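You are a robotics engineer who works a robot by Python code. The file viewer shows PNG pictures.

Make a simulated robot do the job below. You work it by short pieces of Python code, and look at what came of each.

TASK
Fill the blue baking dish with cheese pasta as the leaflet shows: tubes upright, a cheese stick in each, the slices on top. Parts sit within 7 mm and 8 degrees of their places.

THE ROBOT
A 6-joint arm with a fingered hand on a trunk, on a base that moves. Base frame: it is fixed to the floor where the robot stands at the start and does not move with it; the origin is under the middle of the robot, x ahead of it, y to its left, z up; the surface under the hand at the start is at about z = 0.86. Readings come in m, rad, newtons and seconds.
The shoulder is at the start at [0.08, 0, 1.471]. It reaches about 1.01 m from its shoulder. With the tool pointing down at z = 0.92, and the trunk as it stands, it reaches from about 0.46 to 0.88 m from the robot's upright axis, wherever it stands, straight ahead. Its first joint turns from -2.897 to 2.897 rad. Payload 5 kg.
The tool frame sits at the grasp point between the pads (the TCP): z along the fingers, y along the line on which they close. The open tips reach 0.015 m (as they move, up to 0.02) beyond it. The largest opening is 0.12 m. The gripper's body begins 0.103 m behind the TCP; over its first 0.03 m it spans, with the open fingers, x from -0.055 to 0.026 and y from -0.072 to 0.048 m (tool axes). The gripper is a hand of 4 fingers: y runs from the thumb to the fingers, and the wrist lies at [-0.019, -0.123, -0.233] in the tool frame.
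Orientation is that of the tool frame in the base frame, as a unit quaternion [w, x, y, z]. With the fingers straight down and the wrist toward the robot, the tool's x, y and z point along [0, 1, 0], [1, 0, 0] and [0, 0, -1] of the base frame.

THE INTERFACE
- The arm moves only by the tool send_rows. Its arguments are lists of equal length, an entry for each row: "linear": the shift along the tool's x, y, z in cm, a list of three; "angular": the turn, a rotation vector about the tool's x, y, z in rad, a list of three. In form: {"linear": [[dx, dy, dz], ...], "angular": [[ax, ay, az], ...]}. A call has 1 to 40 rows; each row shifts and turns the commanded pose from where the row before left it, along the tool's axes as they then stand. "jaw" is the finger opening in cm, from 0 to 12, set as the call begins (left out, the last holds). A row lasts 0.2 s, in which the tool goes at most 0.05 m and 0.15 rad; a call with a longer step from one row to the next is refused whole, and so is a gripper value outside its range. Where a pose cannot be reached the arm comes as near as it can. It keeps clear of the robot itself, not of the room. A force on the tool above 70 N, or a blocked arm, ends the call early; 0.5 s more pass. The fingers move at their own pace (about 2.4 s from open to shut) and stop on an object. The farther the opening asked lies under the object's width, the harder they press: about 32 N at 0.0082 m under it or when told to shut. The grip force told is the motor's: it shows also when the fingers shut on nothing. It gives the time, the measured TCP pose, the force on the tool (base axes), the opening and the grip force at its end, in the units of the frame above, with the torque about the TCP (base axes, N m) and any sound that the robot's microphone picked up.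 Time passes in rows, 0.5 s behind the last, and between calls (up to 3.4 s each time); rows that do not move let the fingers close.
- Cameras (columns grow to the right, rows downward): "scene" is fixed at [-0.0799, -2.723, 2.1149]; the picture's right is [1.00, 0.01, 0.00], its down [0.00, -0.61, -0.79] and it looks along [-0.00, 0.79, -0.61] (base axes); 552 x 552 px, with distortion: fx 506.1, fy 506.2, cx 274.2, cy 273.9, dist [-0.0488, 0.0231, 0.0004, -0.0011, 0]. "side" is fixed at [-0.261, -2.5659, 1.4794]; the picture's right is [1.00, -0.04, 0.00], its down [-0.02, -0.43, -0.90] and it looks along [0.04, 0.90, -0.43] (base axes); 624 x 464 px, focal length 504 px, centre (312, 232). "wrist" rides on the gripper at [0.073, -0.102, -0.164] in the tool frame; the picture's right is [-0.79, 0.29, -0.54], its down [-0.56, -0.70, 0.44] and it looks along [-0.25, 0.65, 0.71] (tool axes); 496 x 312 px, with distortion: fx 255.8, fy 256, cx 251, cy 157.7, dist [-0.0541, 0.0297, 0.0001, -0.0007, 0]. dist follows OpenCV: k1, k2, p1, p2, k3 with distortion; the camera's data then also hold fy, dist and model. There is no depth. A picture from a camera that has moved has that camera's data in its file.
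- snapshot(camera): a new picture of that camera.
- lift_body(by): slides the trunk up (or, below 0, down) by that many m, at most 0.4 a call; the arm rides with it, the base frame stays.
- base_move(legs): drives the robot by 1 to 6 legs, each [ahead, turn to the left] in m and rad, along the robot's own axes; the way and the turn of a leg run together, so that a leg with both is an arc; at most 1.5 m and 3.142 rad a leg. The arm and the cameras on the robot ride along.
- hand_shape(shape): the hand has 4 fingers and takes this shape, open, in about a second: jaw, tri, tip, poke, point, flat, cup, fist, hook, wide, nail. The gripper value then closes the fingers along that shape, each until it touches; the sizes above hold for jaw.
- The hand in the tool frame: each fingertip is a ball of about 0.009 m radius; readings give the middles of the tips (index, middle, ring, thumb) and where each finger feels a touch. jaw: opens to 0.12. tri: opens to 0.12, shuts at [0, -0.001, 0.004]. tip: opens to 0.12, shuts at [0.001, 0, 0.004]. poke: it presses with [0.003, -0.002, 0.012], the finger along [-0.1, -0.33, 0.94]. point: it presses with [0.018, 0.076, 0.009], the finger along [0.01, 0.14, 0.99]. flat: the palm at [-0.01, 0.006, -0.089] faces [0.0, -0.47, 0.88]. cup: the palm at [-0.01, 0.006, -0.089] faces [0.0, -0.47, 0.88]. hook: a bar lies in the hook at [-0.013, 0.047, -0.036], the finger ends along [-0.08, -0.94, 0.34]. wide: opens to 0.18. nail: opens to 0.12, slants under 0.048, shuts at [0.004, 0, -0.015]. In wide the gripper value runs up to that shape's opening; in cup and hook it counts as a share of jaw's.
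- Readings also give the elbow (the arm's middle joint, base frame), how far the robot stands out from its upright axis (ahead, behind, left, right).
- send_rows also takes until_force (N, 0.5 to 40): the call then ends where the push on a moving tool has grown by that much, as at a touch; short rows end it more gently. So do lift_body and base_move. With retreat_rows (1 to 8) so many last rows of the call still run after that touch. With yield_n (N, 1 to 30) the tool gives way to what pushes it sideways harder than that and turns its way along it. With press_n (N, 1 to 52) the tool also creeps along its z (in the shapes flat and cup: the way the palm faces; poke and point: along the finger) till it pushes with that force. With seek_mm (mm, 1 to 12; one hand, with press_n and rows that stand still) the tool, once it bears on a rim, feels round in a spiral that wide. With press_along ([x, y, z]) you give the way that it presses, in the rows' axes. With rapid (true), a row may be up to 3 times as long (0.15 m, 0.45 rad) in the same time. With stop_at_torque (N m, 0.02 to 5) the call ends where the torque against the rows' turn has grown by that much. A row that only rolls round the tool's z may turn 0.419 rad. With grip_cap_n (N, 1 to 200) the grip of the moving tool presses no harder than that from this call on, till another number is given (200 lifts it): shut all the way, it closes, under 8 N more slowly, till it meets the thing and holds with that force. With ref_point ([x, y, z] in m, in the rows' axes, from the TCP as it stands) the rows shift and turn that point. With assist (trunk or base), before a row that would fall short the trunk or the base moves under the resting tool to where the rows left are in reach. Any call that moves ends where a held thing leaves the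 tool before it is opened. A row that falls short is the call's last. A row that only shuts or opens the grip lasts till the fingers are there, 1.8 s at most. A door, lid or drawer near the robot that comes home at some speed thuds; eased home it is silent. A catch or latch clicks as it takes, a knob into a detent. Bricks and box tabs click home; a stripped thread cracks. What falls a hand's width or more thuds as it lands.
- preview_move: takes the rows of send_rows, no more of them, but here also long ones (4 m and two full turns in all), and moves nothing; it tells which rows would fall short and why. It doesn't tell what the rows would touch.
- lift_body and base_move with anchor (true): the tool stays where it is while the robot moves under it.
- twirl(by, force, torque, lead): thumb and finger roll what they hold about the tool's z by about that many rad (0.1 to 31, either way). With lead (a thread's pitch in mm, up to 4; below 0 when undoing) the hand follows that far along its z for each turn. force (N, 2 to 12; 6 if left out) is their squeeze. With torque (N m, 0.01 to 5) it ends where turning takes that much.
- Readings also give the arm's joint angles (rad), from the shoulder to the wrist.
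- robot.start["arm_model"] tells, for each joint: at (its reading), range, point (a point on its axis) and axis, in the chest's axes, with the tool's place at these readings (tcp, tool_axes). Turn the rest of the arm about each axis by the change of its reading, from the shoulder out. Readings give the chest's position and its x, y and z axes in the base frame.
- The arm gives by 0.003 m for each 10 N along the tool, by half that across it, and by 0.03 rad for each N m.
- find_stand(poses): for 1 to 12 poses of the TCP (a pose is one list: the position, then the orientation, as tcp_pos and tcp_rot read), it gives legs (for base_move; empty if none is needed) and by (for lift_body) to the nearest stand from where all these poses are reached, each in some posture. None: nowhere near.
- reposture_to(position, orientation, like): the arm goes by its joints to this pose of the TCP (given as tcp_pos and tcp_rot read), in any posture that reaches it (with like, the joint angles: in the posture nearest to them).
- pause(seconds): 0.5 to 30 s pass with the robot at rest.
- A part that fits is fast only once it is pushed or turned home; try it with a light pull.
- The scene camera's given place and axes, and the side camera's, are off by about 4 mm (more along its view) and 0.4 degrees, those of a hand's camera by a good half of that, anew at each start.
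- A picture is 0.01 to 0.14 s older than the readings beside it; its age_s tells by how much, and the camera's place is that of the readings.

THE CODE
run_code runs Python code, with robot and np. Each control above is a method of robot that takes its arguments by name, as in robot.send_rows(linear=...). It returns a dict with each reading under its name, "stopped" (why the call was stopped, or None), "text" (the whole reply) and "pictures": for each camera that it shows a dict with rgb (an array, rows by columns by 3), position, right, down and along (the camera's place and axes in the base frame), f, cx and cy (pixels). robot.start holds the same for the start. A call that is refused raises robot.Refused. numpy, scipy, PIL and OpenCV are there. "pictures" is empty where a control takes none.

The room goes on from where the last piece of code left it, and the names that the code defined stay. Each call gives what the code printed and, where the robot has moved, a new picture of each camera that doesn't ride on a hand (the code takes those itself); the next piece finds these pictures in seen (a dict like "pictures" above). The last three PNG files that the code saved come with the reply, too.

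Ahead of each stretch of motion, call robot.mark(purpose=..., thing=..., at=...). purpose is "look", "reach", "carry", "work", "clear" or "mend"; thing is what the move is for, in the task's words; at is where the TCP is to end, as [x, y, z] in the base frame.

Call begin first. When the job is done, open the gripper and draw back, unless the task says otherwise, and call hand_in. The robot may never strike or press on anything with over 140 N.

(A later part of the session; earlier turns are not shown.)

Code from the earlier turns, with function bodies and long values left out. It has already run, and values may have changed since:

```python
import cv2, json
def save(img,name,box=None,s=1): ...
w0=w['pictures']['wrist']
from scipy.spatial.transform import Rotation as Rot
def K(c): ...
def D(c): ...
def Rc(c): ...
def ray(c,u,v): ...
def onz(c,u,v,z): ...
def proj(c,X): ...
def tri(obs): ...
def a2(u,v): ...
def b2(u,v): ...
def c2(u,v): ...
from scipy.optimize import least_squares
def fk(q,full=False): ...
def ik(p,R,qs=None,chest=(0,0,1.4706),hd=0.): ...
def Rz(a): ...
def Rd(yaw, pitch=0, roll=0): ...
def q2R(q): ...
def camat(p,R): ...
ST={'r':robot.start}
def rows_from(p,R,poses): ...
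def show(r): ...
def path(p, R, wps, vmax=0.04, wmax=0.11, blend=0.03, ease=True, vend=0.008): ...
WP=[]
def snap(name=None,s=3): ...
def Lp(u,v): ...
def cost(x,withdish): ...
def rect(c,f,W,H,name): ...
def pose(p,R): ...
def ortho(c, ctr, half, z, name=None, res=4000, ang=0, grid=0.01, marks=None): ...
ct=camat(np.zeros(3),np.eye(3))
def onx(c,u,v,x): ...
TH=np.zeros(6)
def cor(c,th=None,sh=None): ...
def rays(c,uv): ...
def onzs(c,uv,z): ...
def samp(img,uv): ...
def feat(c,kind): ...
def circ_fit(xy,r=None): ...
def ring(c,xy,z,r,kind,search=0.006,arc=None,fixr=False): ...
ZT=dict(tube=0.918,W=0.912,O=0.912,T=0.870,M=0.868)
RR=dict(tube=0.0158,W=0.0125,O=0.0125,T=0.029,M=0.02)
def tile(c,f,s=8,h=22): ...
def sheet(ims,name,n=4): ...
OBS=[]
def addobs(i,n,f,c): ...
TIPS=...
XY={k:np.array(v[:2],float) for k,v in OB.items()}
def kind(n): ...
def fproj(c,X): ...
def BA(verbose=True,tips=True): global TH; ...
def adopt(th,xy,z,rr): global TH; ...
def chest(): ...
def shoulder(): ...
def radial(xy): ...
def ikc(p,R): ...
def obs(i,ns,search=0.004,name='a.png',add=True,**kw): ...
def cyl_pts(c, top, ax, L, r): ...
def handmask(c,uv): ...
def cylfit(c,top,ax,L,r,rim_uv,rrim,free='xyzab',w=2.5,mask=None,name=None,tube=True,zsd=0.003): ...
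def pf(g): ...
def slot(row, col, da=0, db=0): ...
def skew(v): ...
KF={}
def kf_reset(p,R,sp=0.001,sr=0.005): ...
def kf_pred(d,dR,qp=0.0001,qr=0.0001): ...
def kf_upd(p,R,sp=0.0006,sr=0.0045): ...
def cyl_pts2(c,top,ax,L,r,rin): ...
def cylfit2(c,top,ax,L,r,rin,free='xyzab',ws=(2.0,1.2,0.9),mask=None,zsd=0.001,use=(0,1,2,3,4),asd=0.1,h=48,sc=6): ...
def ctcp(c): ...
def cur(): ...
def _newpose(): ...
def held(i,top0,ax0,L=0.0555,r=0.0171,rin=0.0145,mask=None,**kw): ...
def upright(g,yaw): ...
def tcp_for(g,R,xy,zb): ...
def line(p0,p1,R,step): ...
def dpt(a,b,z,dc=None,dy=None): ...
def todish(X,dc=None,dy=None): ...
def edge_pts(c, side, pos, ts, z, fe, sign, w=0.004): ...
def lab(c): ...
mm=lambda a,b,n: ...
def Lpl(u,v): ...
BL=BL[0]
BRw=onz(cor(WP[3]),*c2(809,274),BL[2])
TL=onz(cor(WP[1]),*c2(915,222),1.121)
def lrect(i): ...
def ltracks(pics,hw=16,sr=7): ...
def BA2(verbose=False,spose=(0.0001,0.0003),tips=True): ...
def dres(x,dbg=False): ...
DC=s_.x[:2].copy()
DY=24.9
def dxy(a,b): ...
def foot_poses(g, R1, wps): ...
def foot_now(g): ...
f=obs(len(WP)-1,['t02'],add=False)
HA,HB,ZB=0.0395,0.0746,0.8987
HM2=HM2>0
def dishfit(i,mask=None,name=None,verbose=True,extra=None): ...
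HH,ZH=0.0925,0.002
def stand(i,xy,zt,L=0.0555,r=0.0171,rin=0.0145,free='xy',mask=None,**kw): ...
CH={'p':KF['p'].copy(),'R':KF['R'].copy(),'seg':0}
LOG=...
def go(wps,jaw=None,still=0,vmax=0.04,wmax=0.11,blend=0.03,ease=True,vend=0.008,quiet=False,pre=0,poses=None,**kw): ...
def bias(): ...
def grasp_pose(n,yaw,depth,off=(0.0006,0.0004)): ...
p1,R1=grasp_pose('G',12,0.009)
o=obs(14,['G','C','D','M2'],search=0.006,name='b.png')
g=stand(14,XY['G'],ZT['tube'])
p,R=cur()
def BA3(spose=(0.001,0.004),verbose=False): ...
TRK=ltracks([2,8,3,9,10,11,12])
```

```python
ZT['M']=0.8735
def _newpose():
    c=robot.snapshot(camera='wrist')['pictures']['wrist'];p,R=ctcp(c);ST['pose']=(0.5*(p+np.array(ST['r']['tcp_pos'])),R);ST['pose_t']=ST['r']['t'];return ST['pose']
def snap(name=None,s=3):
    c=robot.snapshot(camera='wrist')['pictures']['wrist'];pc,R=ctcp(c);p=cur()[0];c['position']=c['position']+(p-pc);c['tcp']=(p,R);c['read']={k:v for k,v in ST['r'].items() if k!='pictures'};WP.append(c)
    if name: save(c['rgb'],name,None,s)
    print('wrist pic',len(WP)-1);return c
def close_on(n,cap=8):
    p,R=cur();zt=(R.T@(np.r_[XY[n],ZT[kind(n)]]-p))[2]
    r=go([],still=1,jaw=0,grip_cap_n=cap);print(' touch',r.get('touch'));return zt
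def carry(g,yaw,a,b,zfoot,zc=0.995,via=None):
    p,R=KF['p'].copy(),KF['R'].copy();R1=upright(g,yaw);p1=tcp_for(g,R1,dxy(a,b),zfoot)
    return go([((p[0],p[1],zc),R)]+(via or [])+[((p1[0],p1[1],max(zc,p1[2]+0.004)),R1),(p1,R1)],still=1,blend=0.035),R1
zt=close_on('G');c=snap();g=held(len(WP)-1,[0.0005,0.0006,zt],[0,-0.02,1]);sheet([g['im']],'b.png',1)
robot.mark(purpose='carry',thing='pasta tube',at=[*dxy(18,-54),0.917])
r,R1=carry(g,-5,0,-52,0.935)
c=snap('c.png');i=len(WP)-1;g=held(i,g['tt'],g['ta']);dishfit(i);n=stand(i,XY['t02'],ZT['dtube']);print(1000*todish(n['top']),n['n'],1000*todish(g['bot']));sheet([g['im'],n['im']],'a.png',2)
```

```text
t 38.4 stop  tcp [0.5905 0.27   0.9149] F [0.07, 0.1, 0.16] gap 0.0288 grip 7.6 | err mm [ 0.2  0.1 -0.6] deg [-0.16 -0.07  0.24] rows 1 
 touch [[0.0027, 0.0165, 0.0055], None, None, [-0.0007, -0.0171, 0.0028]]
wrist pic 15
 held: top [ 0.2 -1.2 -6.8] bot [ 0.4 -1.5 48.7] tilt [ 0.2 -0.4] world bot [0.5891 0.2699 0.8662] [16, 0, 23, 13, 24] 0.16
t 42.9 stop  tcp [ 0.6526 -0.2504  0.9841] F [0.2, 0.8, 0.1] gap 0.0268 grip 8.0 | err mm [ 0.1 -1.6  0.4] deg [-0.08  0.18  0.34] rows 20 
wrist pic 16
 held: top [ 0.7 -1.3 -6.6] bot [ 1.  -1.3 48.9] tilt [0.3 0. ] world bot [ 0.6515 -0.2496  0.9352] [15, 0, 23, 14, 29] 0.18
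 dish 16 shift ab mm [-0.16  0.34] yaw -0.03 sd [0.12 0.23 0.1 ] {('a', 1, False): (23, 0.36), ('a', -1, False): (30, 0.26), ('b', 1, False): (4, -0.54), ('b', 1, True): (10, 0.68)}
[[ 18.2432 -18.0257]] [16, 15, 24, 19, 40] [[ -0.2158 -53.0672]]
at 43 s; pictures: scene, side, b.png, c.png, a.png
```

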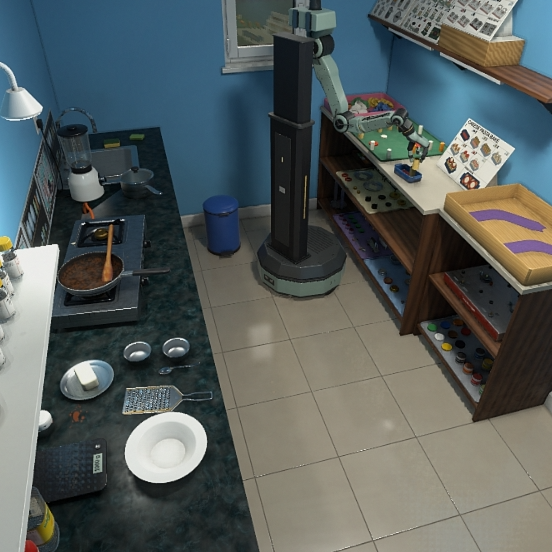

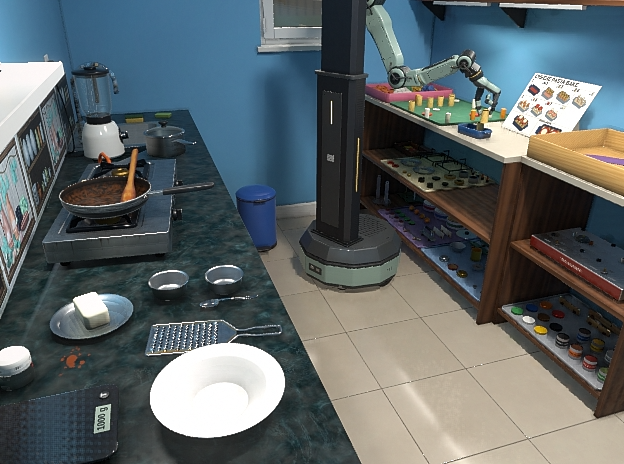

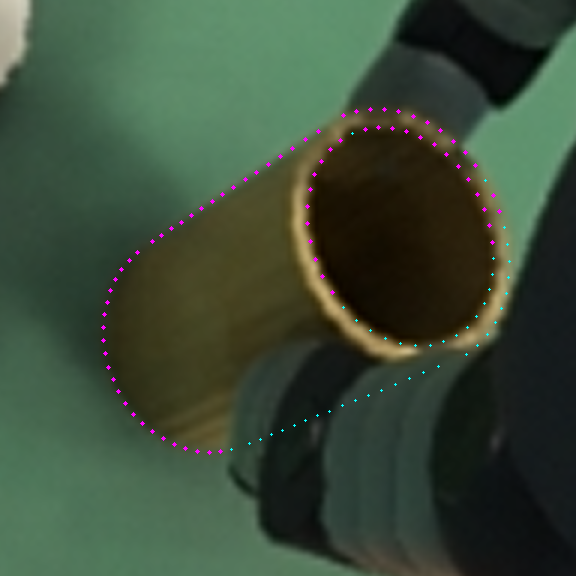

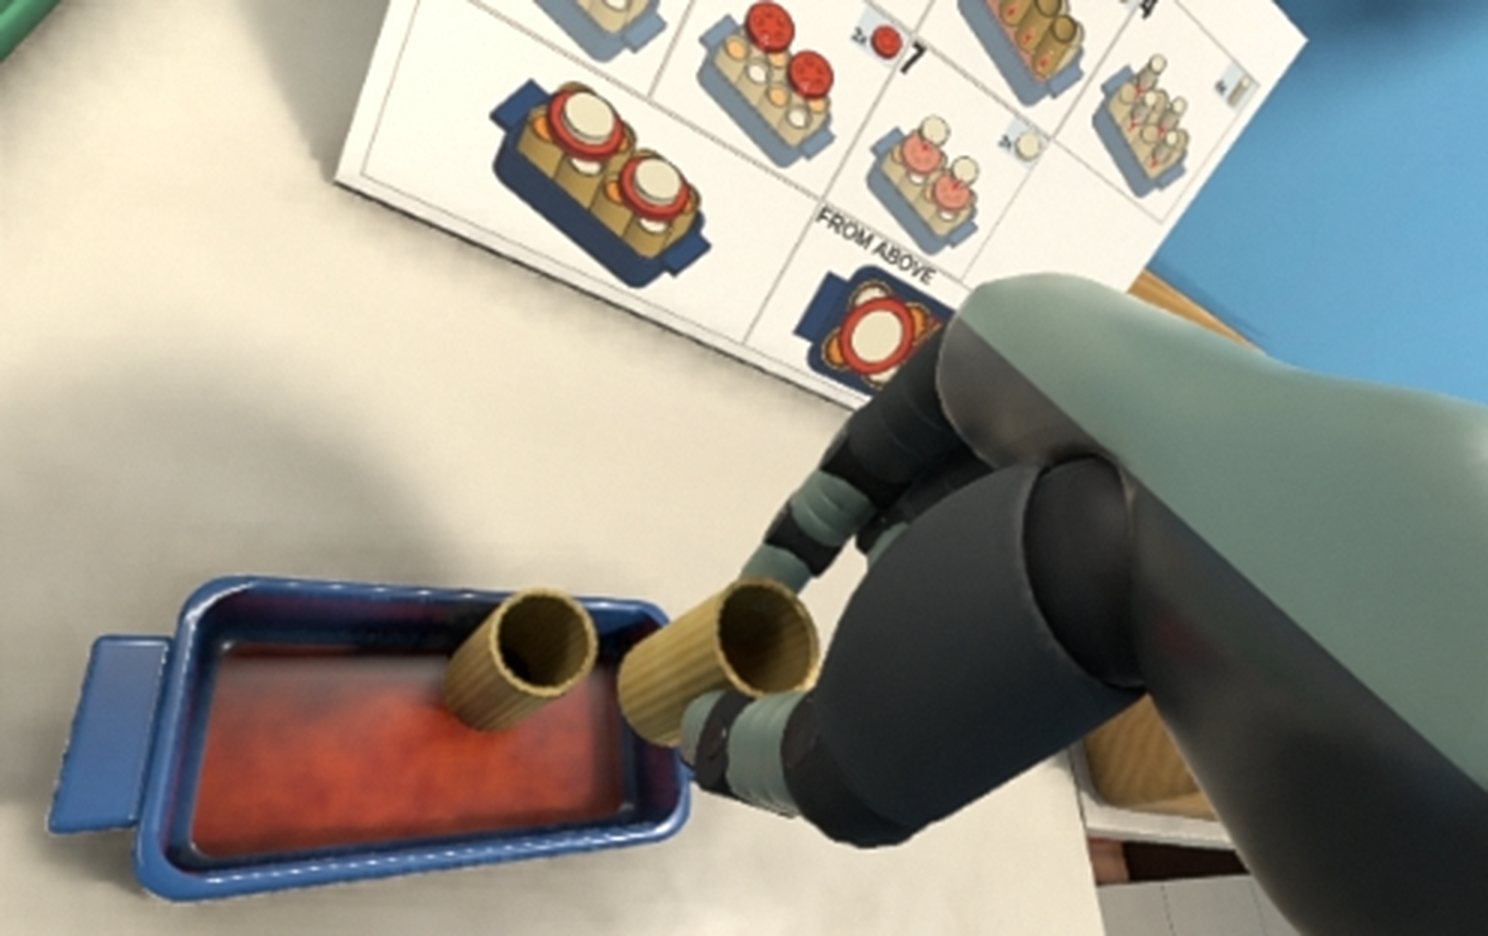

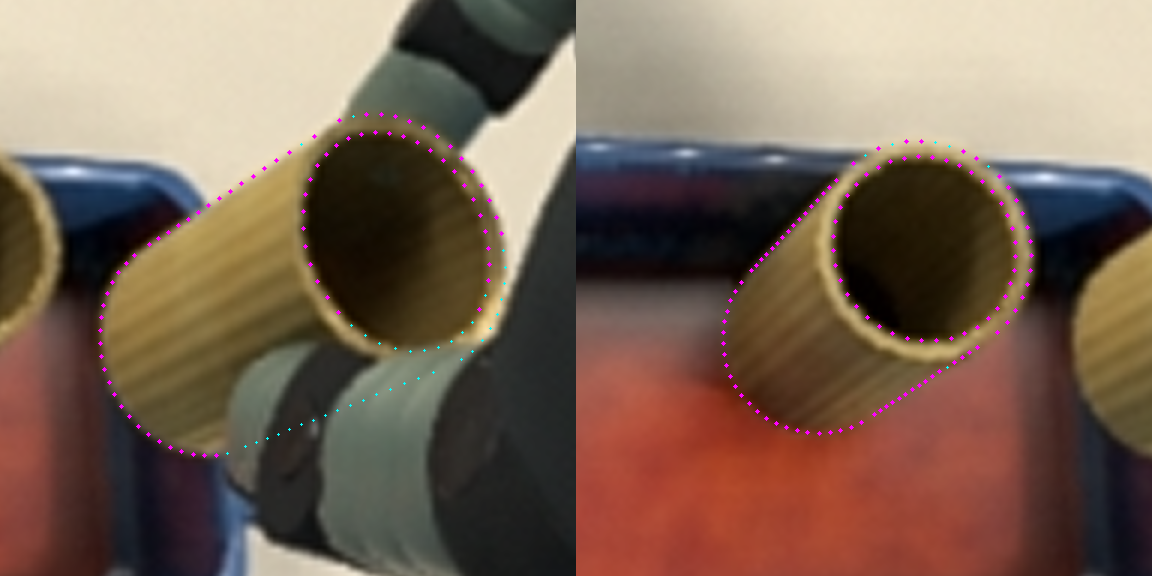

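```python
print(r['fingertips'],r.get('touch'))
def sync(dab=(0,0)):
    # take the picture-based pose as the origin of the next relative moves
    p,R=cur();KF['p']=p-np.r_[Rz(DY)[:2,:2]@(np.array(dab)/1000),0];KF['P'][:3,:]=0;KF['P'][:,:3]=0;KF['P'][:3,:3]=np.eye(3)*0.0006**2
sync((-0.1,0.3));R1=KF['R'].copy()
r=go(None,poses=foot_poses(g,R1,[(-0.5,-51,0.927,0.005),(0,-51,0.897,0.005),(8,-53,0.886,0.005),(18.3,-53.9,0.873,0.005),(18.3,-53.9,0.865,0.001)]),until_force=1.5)
print(r['stopped'],foot_now(g))
c=snap('c.png');i=len(WP)-1;g2=held(i,g['tt'],g['ta']);dishfit(i);n=stand(i,XY['t02'],ZT['dtube']);print(1000*todish(n['top']),n['n'],1000*todish(g2['bot']),1000*todish(g2['top']));sheet([g2['im'],n['im']],'a.png',2)
```

```text
[[0.0007, 0.022, 0.0049], [-0.0104, -0.0022, -0.0699], [-0.0333, -0.0049, -0.0784], [0.0004, -0.0249, 0.0041]] [[0.0014, 0.0158, 0.0054], None, None, [-0.0004, -0.0169, 0.0032]]
t 48.0 stop stopped in row 23: the force on the tool tcp [ 0.6693 -0.2422  0.9164] F [0.2, 0.3, -1.1] gap 0.0293 grip 8.1 | err mm [-0.3  1.2  2.5] deg [-0.09  0.25  0.27] rows 25 
stopped in row 23: the force on the tool changed by as much as was asked; the commanded pose now lies on the row's line, as far along as the tool got [ 18.269  -52.6667   0.8675]
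wrist pic 17
 held: top [ 0.3 -1.2 -6.4] bot [ 0.  -1.6 49.1] tilt [-0.2 -0.4] world bot [ 0.6677 -0.2424  0.8673] [6, 0, 12, 14, 26] 0.16
 dish 17 shift ab mm [-1.15 -0.51] yaw -0.07 sd [0.09 0.13 0.1 ] {('a', 1, False): (20, -0.0), ('a', -1, False): (4, -0.09), ('b', 1, False): (6, 0.0), ('b', 1, True): (1, 1.15)}
[[ 16.7755 -17.9918]] [15, 14, 22, 23, 40] [[ 17.5298 -53.3528]] [[ 18.0514 -53.0131]]
at 48 s; pictures: scene, side, c.png, a.png
```

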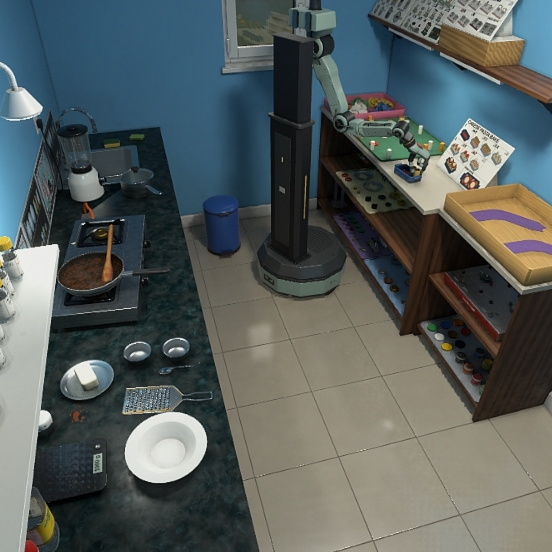

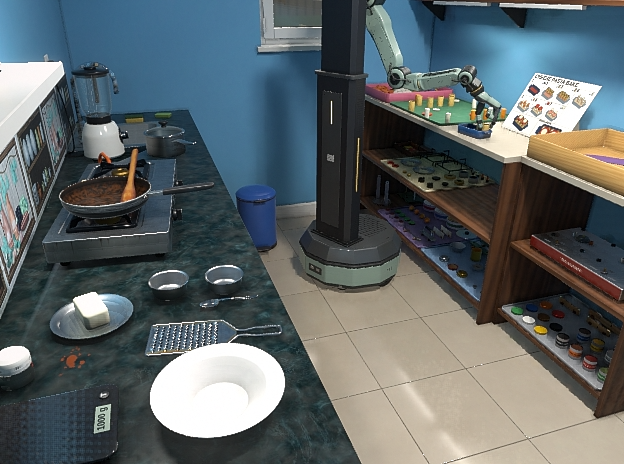

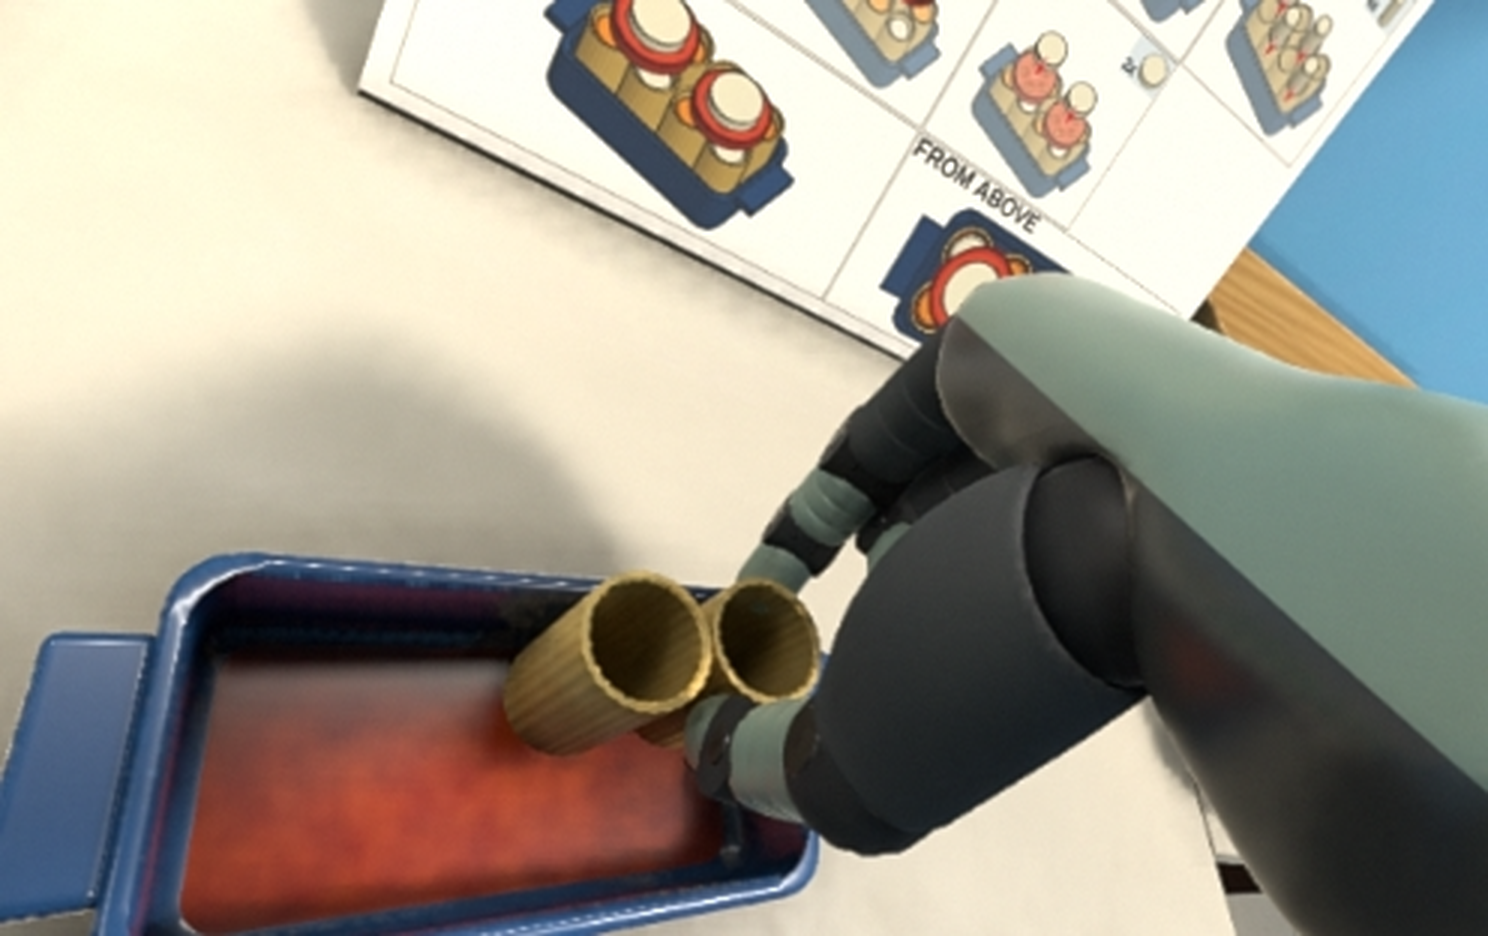

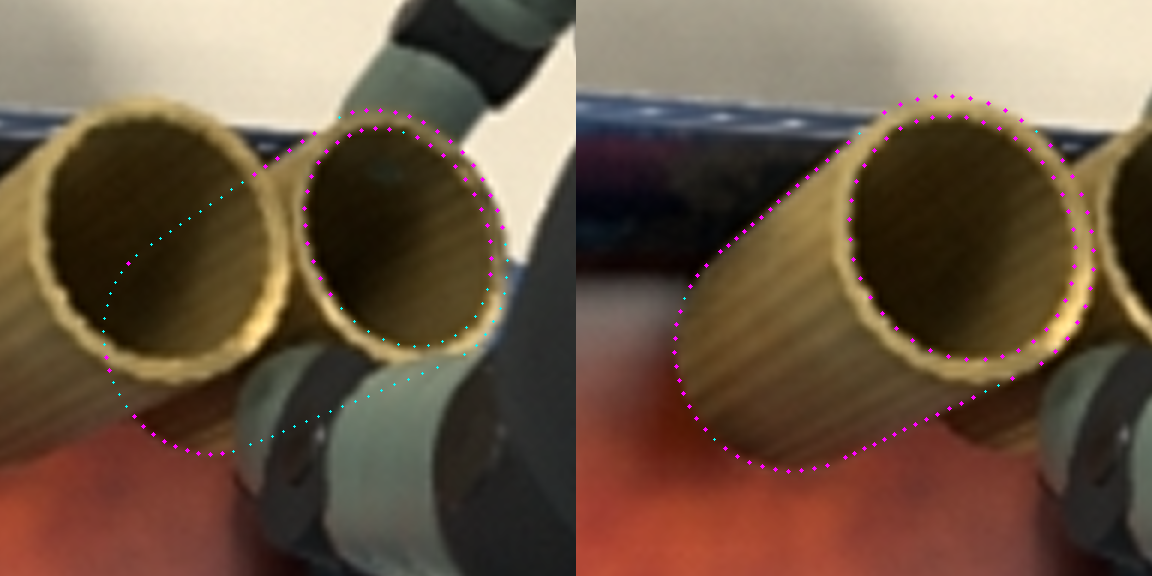

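```python
DT={(0,2):np.array([18.0,-17.8]),(0,3):np.array([18.9,-52.9])}
def prev(wps,**k):
    L,A=rows_from(KF['p'],KF['R'],path(KF['p'],KF['R'],wps,**k));t=robot.preview_move(linear=L,angular=A)['text'];print('preview',len(L),t.split('\n')[0][:300]);return 'every row is in reach' in t
def leave_to(n,yaw,zh,jaw0,jaw1,thing,zc=0.965,rise=0.03,via=None):
    p,R=KF['p'].copy(),KF['R'].copy();R1=Rd(yaw);tg=np.r_[XY[n],zh]
    wps=[((p[0],p[1],max(zc,p[2]+rise)),R)]+(via or [])+[((tg[0],tg[1],max(zc,zh+0.004)),R1),(tg,R1)]
    assert prev(wps)
    robot.mark(purpose='clear',thing=ST.get('thing','pasta tube'),at=list(wps[0][0]))
    go([],still=1,jaw=jaw0)
    robot.mark(purpose='reach',thing=thing,at=[*XY[n],ZT[kind(n)]-0.004]);ST['thing']=thing
    return go(wps,jaw=jaw1 if jaw1!=jaw0 else None,blend=0.022,still=1)
r=leave_to('H',8,0.95,4.6,4.6,'pasta tube')
c=snap('c.png');i=len(WP)-1
o=obs(i,['H'],search=0.01,add=False);g=stand(i,o['H']['c'][:2],ZT['tube']);print(g['top'],g['n']);XY['H']=g['top'][:2].copy()
```

```text
preview 20 every row is in reach
t 49.6 stop  tcp [ 0.669  -0.2406  0.9154] F [0.02, -0.03, 0.02] gap 0.0465 grip 0.0 | err mm [-0.3  1.6 -1. ] deg [-0.16  0.19  0.3 ] rows 1 
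t 53.2 stop  tcp [0.4844 0.2079 0.9688] F [-0.4, -0.1, 0.1] gap 0.0465 grip 0.0 | err mm [  45.4 -111.1   18.8] deg [-0.02  0.03 -2.58] rows 21 
wrist pic 18
18 H [0.4298 0.316  0.9216] d [-9.2 -3. ] r 0.017 rms 0.31 15
[0.4295 0.3144 0.9216] [4, 0, 3, 6, 1]
at 53 s; pictures: scene, side, c.png, a.png
```

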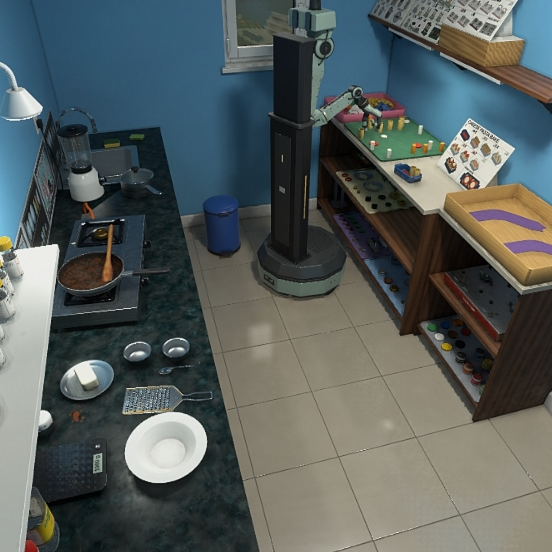

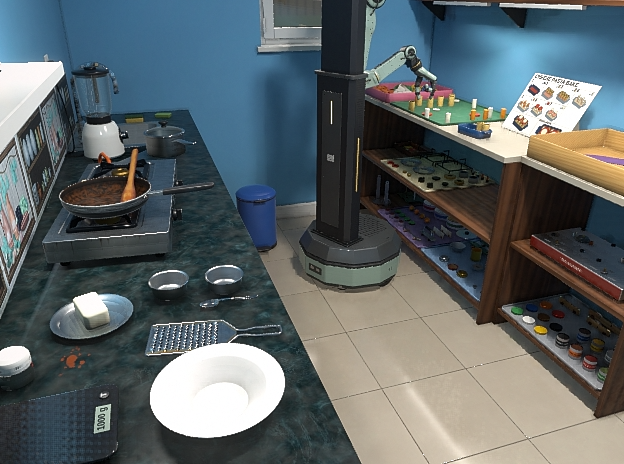

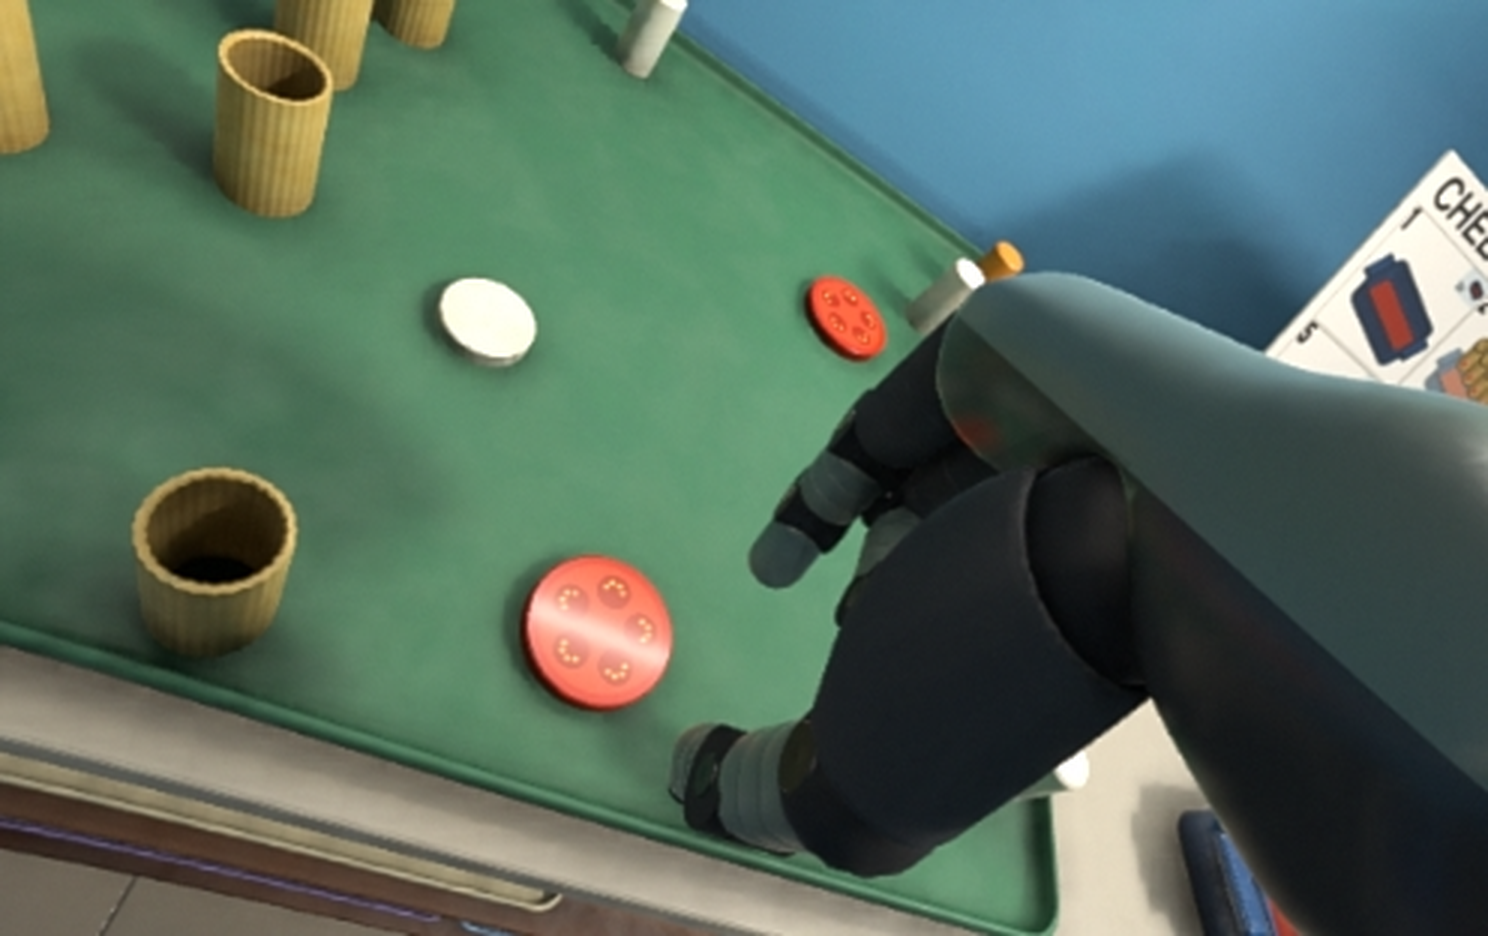

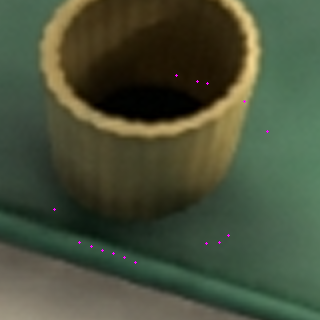

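```python
print(r['text']);print(LOG[-1]['poses'][12:17])
cc=cor(WP[18]);print(onz(cc,*c2(215,529),ZT['tube']),onz(cc,*c2(599,631),ZT['T']),onz(cc,*c2(1075,765),ZT['W']))
```

```text
t: 53.2
tcp_pos: [0.4849, 0.209, 0.9691]
tcp_rot: [0.001, 0.673, 0.74, 0.0]
ft_force: [-0.4, -0.1, 0.1]
wrist_torque: [-0.04, 0.06, -0.03]
finger_gap: 0.0465
grip_force: 0.0
shape: tip
fingertips: [[0.0006, 0.0322, 0.0042], [-0.0118, -0.0033, -0.056], [-0.033, -0.008, -0.0661], [0.0003, -0.0333, 0.0033]]
joint angles: [0.332, -0.283, 0.0, 2.363, -0.183, -1.456, 0.265]
elbow: [0.0699, 0.0562, 1.0694]
out of reach, approached as far as the arm can: row 15 (row 15: the arm would meet the robot's body; short by 0.016 m and 0.0 rad)
joints allow a turn about the tool's z of: [0.873, -1.396]
trunk travel left (down, up): [-0.75, 0.09]
robot x, y, heading: [0.0848, 0.0312, 0.73]
stands out: [0.474, 0.296, 0.338, 0.338]
chest position: [0.0826, 0.0314, 1.4712]
chest axes: [[0.7454, 0.6667, 0.0001], [-0.6667, 0.7454, 0.0002], [0.0, -0.0002, 1.0]]
[(array([0.5242, 0.1114, 0.965 ]), array([[-0.0559,  0.9984,  0.0018],
       [ 0.9984,  0.0559, -0.0015],
       [-0.0016,  0.0018, -1.    ]])), (array([0.509 , 0.1483, 0.965 ]), array([[-0.0708,  0.9975,  0.0015],
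       [ 0.9975,  0.0708, -0.0012],
       [-0.0013,  0.0014, -1.    ]])), (array([0.4939, 0.1852, 0.965 ]), array([[-0.0856,  0.9963,  0.0012],
       [ 0.9963,  0.0856, -0.0009],
       [-0.001 ,  0.0011, -1.    ]])), (array([0.4787, 0.2221, 0.965 ]), array([[-0.1004,  0.9949,  0.0009],
       [ 0.9949,  0.1004, -0.0007],
       [-0.0008,  0.0008, -1.    ]])), (array([0.4636, 0.2591, 0.965 ]), array([[-0.1152,  0.9933,  0.0005],
       [ 0.9933,  0.1152, -0.0004],
       [-0.0005,  0.0005, -1.    ]]))]
[0.4449 0.333  0.9216] [0.5084 0.2291 0.8751] [0.5679 0.026  0.9164]
at 53 s; pictures: none, as the robot has not moved
```

```python
XY['H']=np.array([0.4449,0.333]);XY['T2']=np.array([0.5084,0.2291])
o=obs(18,['H','T2','D','M2'],search=0.004,add=False,name='b.png')
for n in('H','T2'): XY[n]=o[n]['c'][:2].copy()
def elbow_ok(poses):
    ch=chest();q=np.array(ST['r']['joint angles']);m=[];E=[]
    for p,R in poses:
        q,e=ik(p,R,q,**ch);el=fk(q,True)[2][3];m.append(el[0]);E.append(e)
    return min(m),max(E)
print('now',elbow_ok([cur()]))
kf_reset(*cur(),0.008,0.004);CH.update(p=KF['p'].copy(),R=KF['R'].copy(),seg=CH['seg']+1)
def prev(wps,**k):
    poses=path(KF['p'],KF['R'],wps,**k);L,A=rows_from(KF['p'],KF['R'],poses);t=robot.preview_move(linear=L,angular=A)['text'];m,e=elbow_ok(poses)
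    print('preview',len(L),t.split('\n')[0][:300],'elbow',round(m,3),'ik',round(e,4));return 'every row is in reach' in t and m>0.014
for yaw in(8,-5,-15):
    print(yaw,[elbow_ok([((*XY['H'],z),Rd(yaw))]) for z in(0.915,0.95,0.995)])
wps=[((0.492,0.27,0.967),Rd(0)),((*XY['H'],0.955),Rd(-5)),((*XY['H'],0.948),Rd(-5))]
prev(wps)
```

```text
18 H [0.4455 0.3325 0.9216] d [ 0.6 -0.5] r 0.016 rms 0.15 60
18 T2 [0.5103 0.2285 0.8751] d [ 1.9 -0.6] r 0.0286 rms 0.16 60
18 D [0.5828 0.439  0.9216] d [2.7 0.3] r 0.0158 rms 0.2 60
18 M2 [0.5952 0.3408 0.8735] d [1.9 1.5] r 0.0201 rms 0.22 59
now (np.float64(0.009024344674816283), np.float64(1.509556149032443e-09))
8 [(np.float64(0.02883204614567226), np.float64(3.760908520668649e-12)), (np.float64(0.039916798232502174), np.float64(3.6495248693329836e-12)), (np.float64(0.06105684402391219), np.float64(4.325570356389535e-12))]
-5 [(np.float64(0.047913957629662884), np.float64(6.392921658994926e-11)), (np.float64(0.05890803359455878), np.float64(8.801642117504797e-10)), (np.float64(0.07951202695732051), np.float64(1.0895294433009373e-09))]
-15 [(np.float64(0.06580681643071301), np.float64(1.8577859012597243e-13)), (np.float64(0.07664307662284461), np.float64(3.512453250007688e-11)), (np.float64(0.09666899669890129), np.float64(3.2989775958634875e-09))]
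preview 7 every row is in reach elbow 0.014 ik 0.0
at 53 s; pictures: scene, side, b.png
```

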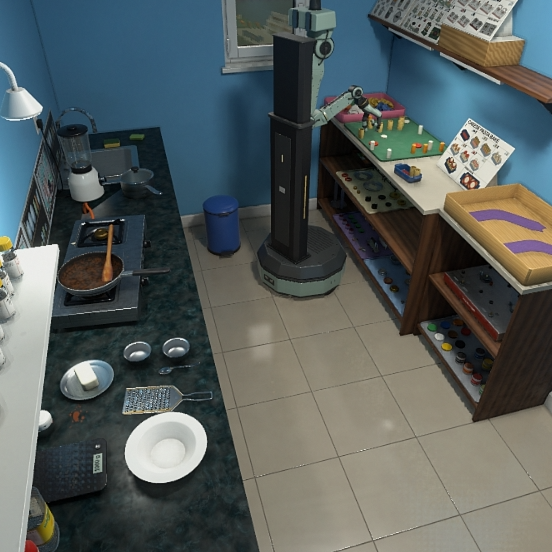

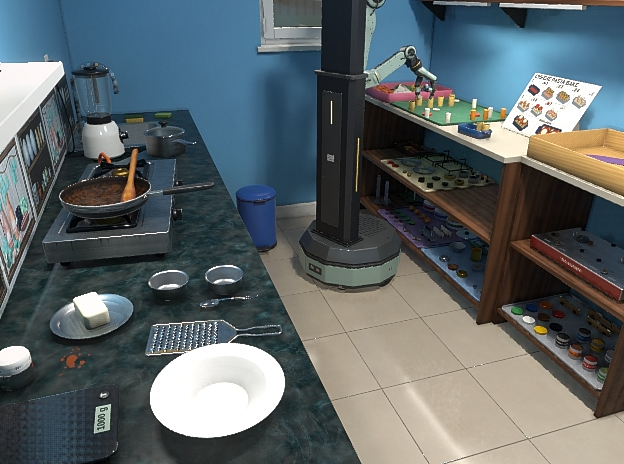

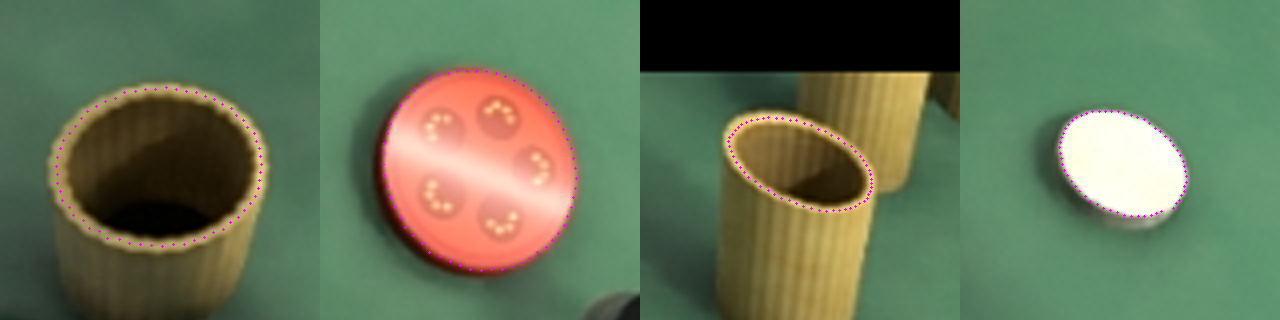

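```python
def locate(n,search=0.006):
    c=snap();i=len(WP)-1;k=kind(n);cc=cor(c)
    f=ring(cc,XY[n],ZT[k],RR[k],k,search=search)
    if k=='tube': g=stand(i,f['c'][:2],ZT[k])
    else: g=stand(i,f['c'][:2],ZT[k],L=LS,r=RS,rin=0)
    p,R=cur();print(' ',n,'at',g['top'],'moved',np.round(1000*(g['top'][:2]-XY[n]),1),'ring',np.round(1000*(f['c'][:2]-g['top'][:2]),1),g['n'],'in tool',np.round(1000*R.T@(g['top']-p),1));XY[n]=g['top'][:2].copy();return g
LS,RS=0.0505,0.0125
def descend_on(n,yaw,depth,off=(0.0007,-0.0003),over=0.0008):
    # 'over': sideways overshoot of the last long move (toward the left), which relaxes in the next move
    a=np.radians(radial(XY[n])[0]);sync();KF['p']=KF['p']-over*np.array([-np.sin(a),np.cos(a),0])
    p1,R1=grasp_pose(n,yaw,depth,off);r=go([(p1,R1)],vmax=0.015,vend=0.006);return locate(n,0.004)
robot.mark(purpose='reach',thing='pasta tube',at=[*XY['H'],0.916])
wps=[((0.495,0.27,0.967),Rd(0)),((*XY['H'],0.955),Rd(-2)),((*XY['H'],0.948),Rd(-2))]
r=go(wps,still=1);assert 'out of reach' not in r['text']
g0=locate('H');p,R=cur()
assert np.linalg.norm(p[:2]-XY['H'])<0.02
g1=descend_on('H',-2,0.009);sheet([g0['im'],g1['im']],'a.png',2)
```

```text
t 55.1 stop  tcp [0.4465 0.3328 0.9465] F [0.2, 0.8, 0.0] gap 0.0465 grip 0.0 | err mm [ 1.   0.3 -1.5] deg [ 0.07 -0.02  0.29] rows 8 
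wrist pic 19
  H at [0.4441 0.3322 0.9216] moved [-1.3 -0.4] ring [ 0.1 -0. ] [14, 2, 24, 18, 29] in tool [-0.8 -2.3 24.8]
t 56.4 stop  tcp [0.4436 0.3309 0.9153] F [0.8, 0.4, -0.5] gap 0.0465 grip 0.1 | err mm [-0.8 -0.6 -0.9] deg [ 0.02 -0.14 -0.23] rows 4 
wrist pic 20
  H at [0.4439 0.3309 0.9216] moved [-0.3 -1.2] ring [0.2 0. ] [16, 0, 19, 3, 28] in tool [ 0.1  0.3 -6.4]
at 56 s; pictures: scene, side, a.png
```

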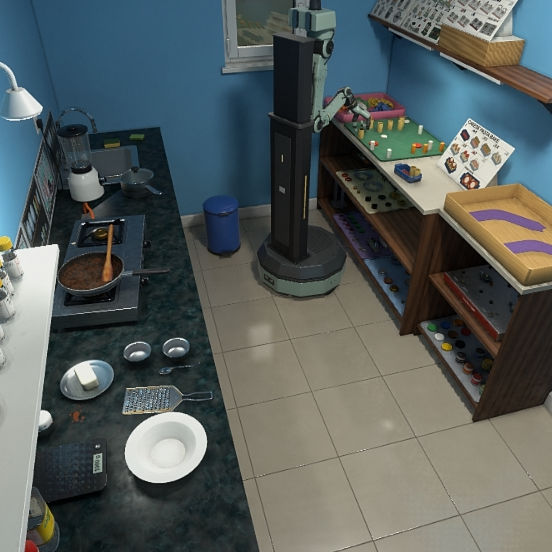

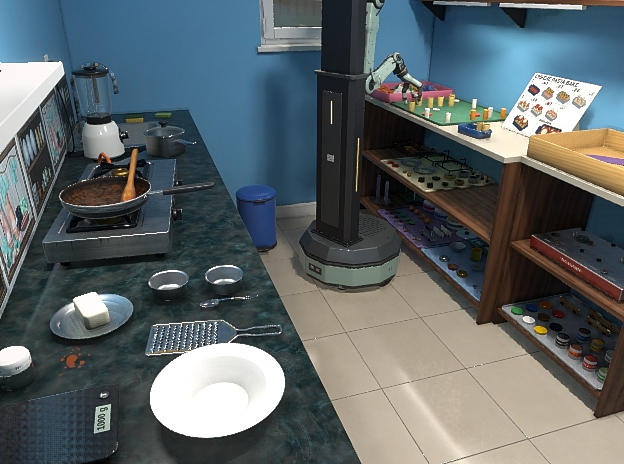

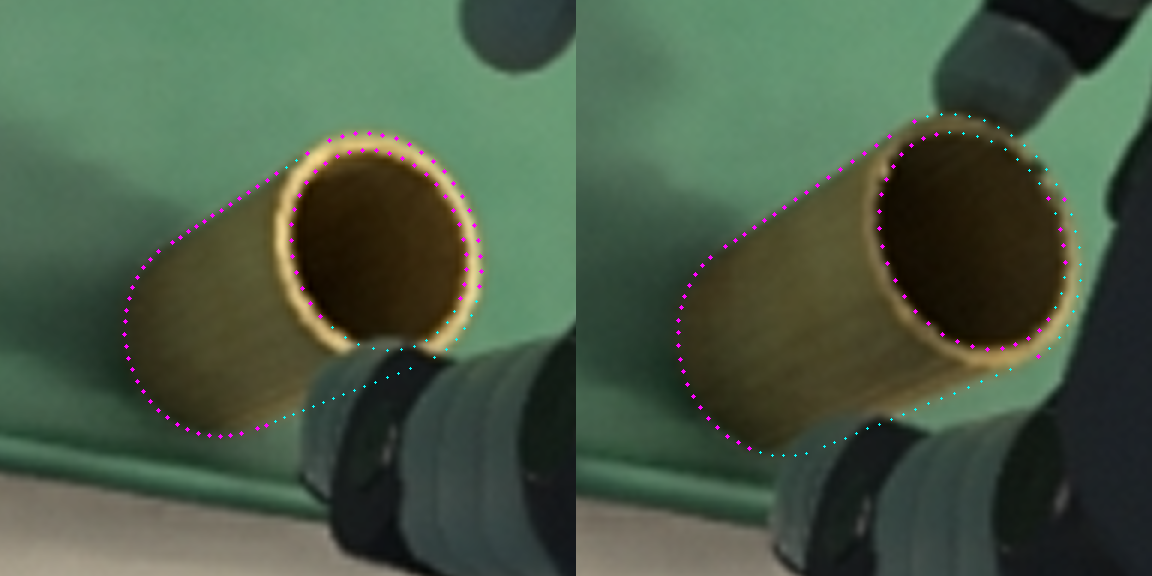

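```python
def carry(g,yaw,a,b,zfoot,zc=0.995,via=None,blend=0.035):
    p,R=KF['p'].copy(),KF['R'].copy();R1=upright(g,yaw);p1=tcp_for(g,R1,dxy(a,b),zfoot)
    wps=[((p[0],p[1],zc),R)]+(via or [])+[((p1[0],p1[1],max(zc,p1[2]+0.004)),R1),(p1,R1)]
    assert prev(wps,blend=blend)
    robot.mark(purpose='carry',thing=ST['thing'],at=[p1[0],p1[1],ZT['dtube']])
    r=go(wps,still=1,blend=blend);assert 'out of reach' not in r['text'];return r,R1
def survey(g,keys,name='a.png',heldkw={},tkw={}):
    c=snap('c.png');i=len(WP)-1;ims=[];out={}
    if g is not None: g=held(i,g['tt'],g['ta'],**heldkw);ims.append(g['im'])
    dc,dy=dishfit(i);sh=1000*todish(np.r_[dc,0])[0]
    for k in keys:
        n=stand(i,dxy(*(DT[k]+sh)),ZT['dtube'],**tkw);ab=1000*todish(n['top'])[0];out[k]=ab-sh;ims.append(n['im']);print('  tube',k,'rel dish',np.round(ab-sh,1),'was',np.round(DT[k],1),n['n'],round(n['rms'],2))
    if g is not None: print('  held foot rel dish',np.round(1000*todish(g['bot'])[0]-sh,1),round(g['bot'][2],4),'top',np.round(1000*todish(g['top'])[0]-sh,1))
    if ims: sheet([cv2.resize(m,None,fx=0.7,fy=0.7,interpolation=cv2.INTER_AREA) for m in ims],name,min(4,len(ims)))
    return g,sh,out
zt=close_on('H');c=snap();g=held(len(WP)-1,[0.0005,-0.0005,zt],[0,-0.01,1])
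r,R1=carry(g,-5,12,23,0.935,via=[((0.545,0.22,0.995),Rd(-3))])
g,sh,out=survey(g,[(0,2)])
```

```text
t 57.9 stop  tcp [0.4436 0.3307 0.9152] F [-0.2, 0.05, 0.29] gap 0.0271 grip 7.5 | err mm [-0.4 -0.4 -0.4] deg [ 0.   -0.11 -0.19] rows 1 
 touch [[0.0005, 0.0159, 0.0056], None, None, [0.0009, -0.0167, 0.0029]]
wrist pic 21
 held: top [ 0.6 -0.6 -6.3] bot [ 0.6 -1.6 49.2] tilt [ 0. -1.] world bot [0.4422 0.3314 0.8661] [16, 0, 23, 14, 26] 0.13
preview 20 every row is in reach elbow 0.044 ik 0.0
t 62.3 stop  tcp [ 0.6303 -0.1763  0.985 ] F [-0.6, 0.2, -0.7] gap 0.0282 grip 8.5 | err mm [-1.  -0.2  0.8] deg [-0.15  0.08  0.2 ] rows 21 
wrist pic 22
 held: top [ 0.7 -0.8 -6.3] bot [ 0.5 -1.8 49.2] tilt [-0.2 -1. ] world bot [ 0.6294 -0.1759  0.9357] [16, 0, 23, 14, 28] 0.2
 dish 22 shift ab mm [-1.47  0.79] yaw -0.05 sd [0.12 0.19 0.14] {('a', 1, False): (13, 0.2), ('a', -1, False): (20, 0.12), ('b', 1, True): (10, 0.11)}
  tube (0, 2) rel dish [ 18.  -17.5] was [ 18.  -17.8] [16, 0, 7, 2, 5] 0.17
  held foot rel dish [12.2 22.4] 0.9357 top [12.4 22.7]
at 62 s; pictures: scene, side, c.png, a.png
```

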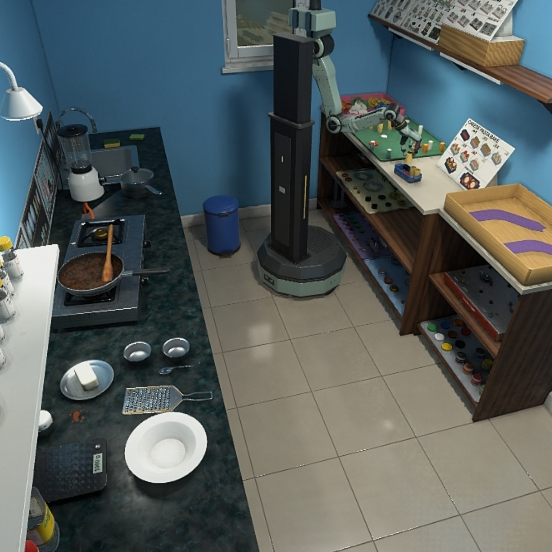

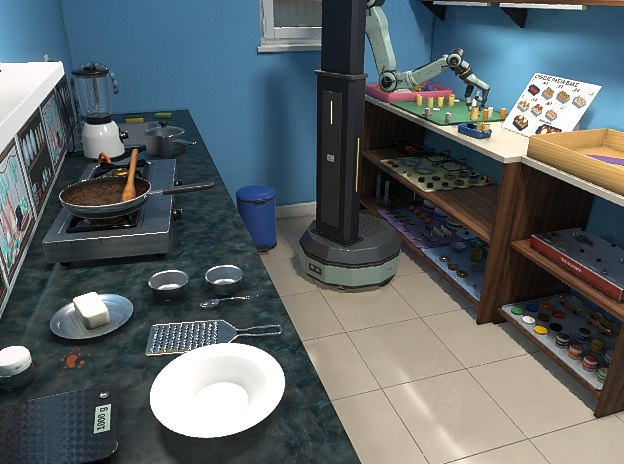

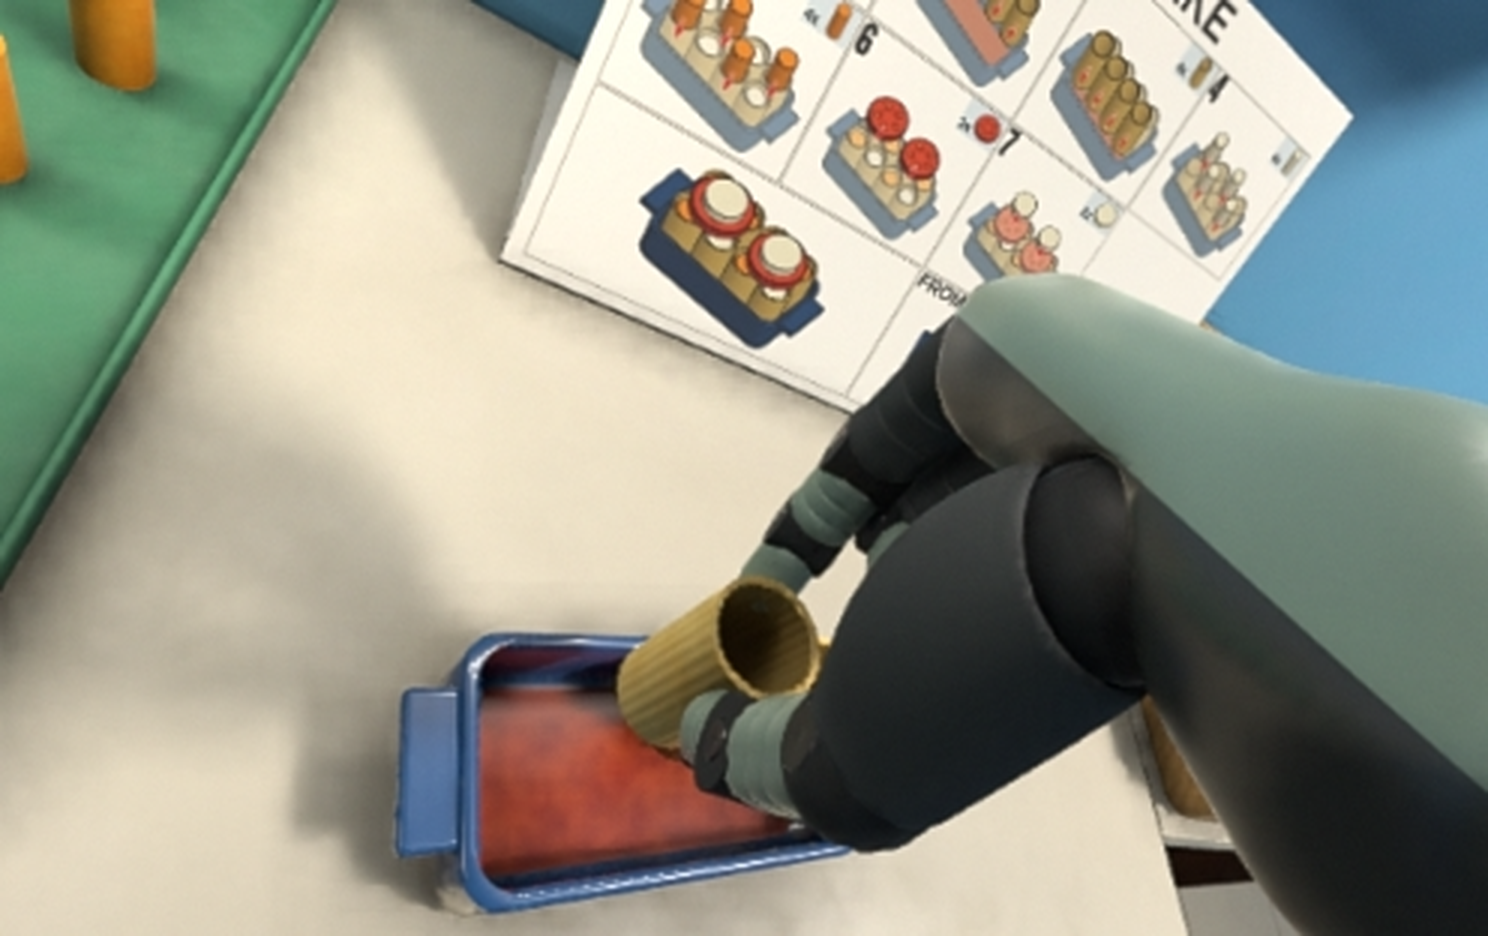

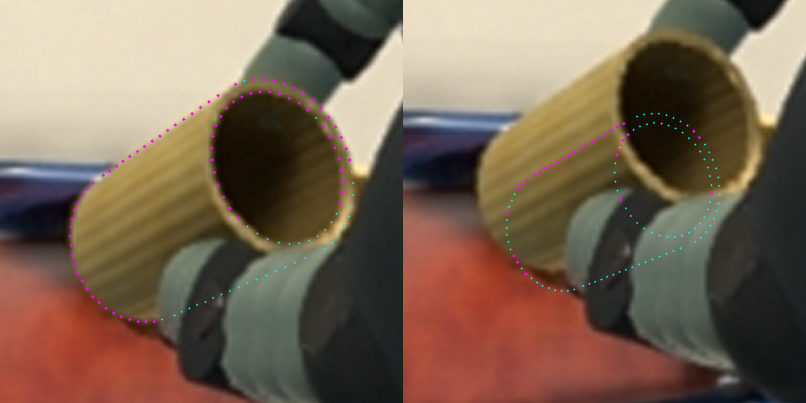

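```python
HH,ZH=0.0936,0.0008
dc,dy=dishfit(22);sh=1000*todish(np.r_[dc,0])[0]
OV=np.array([0.7,0.8])
sync(sh-OV);R1=KF['R'].copy()
r=go(None,poses=foot_poses(g,R1,[(12.5,22.5,0.897,0.005),(18.5,17.8,0.872,0.005),(18.5,17.8,0.865,0.001)]),until_force=1.5)
print(r['stopped'],foot_now(g))
g2,sh,out=survey(g,[])
```

```text
dish 22 shift ab mm [-1.47 -0.07] yaw -0.05 sd [0.12 0.19 0.14] {('a', 1, False): (13, 0.2), ('a', -1, False): (20, 0.12), ('b', 1, True): (10, 0.11)}
t 66.8 stop stopped in row 20: the force on the tool tcp [ 0.6402 -0.1798  0.9163] F [-0.2, -0.3, 0.6] gap 0.0283 grip 7.7 | err mm [ 0.7 -1.9  2.1] deg [-0.1  -0.01  0.15] rows 22 
stopped in row 20: the force on the tool changed by as much as was asked; the commanded pose now lies on the row's line, as far along as the tool got [18.2836 15.7451  0.8671]
wrist pic 23
 held: top [ 0.5 -0.3 -5.9] bot [ 0.5 -1.2 49.6] tilt [-0.  -0.9] world bot [ 0.6399 -0.1795  0.8667] [16, 0, 23, 15, 29] 0.11
 dish 23 shift ab mm [ 0.13 -0.42] yaw 0.28 sd [0.16 0.18 0.24] {('a', 1, False): (12, -0.02), ('a', -1, False): (6, -0.06), ('b', 1, True): (10, -0.01)}
  held foot rel dish [18.6 15.8] 0.8667 top [18.6 16.1]
at 67 s; pictures: scene, side, c.png, a.png
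```

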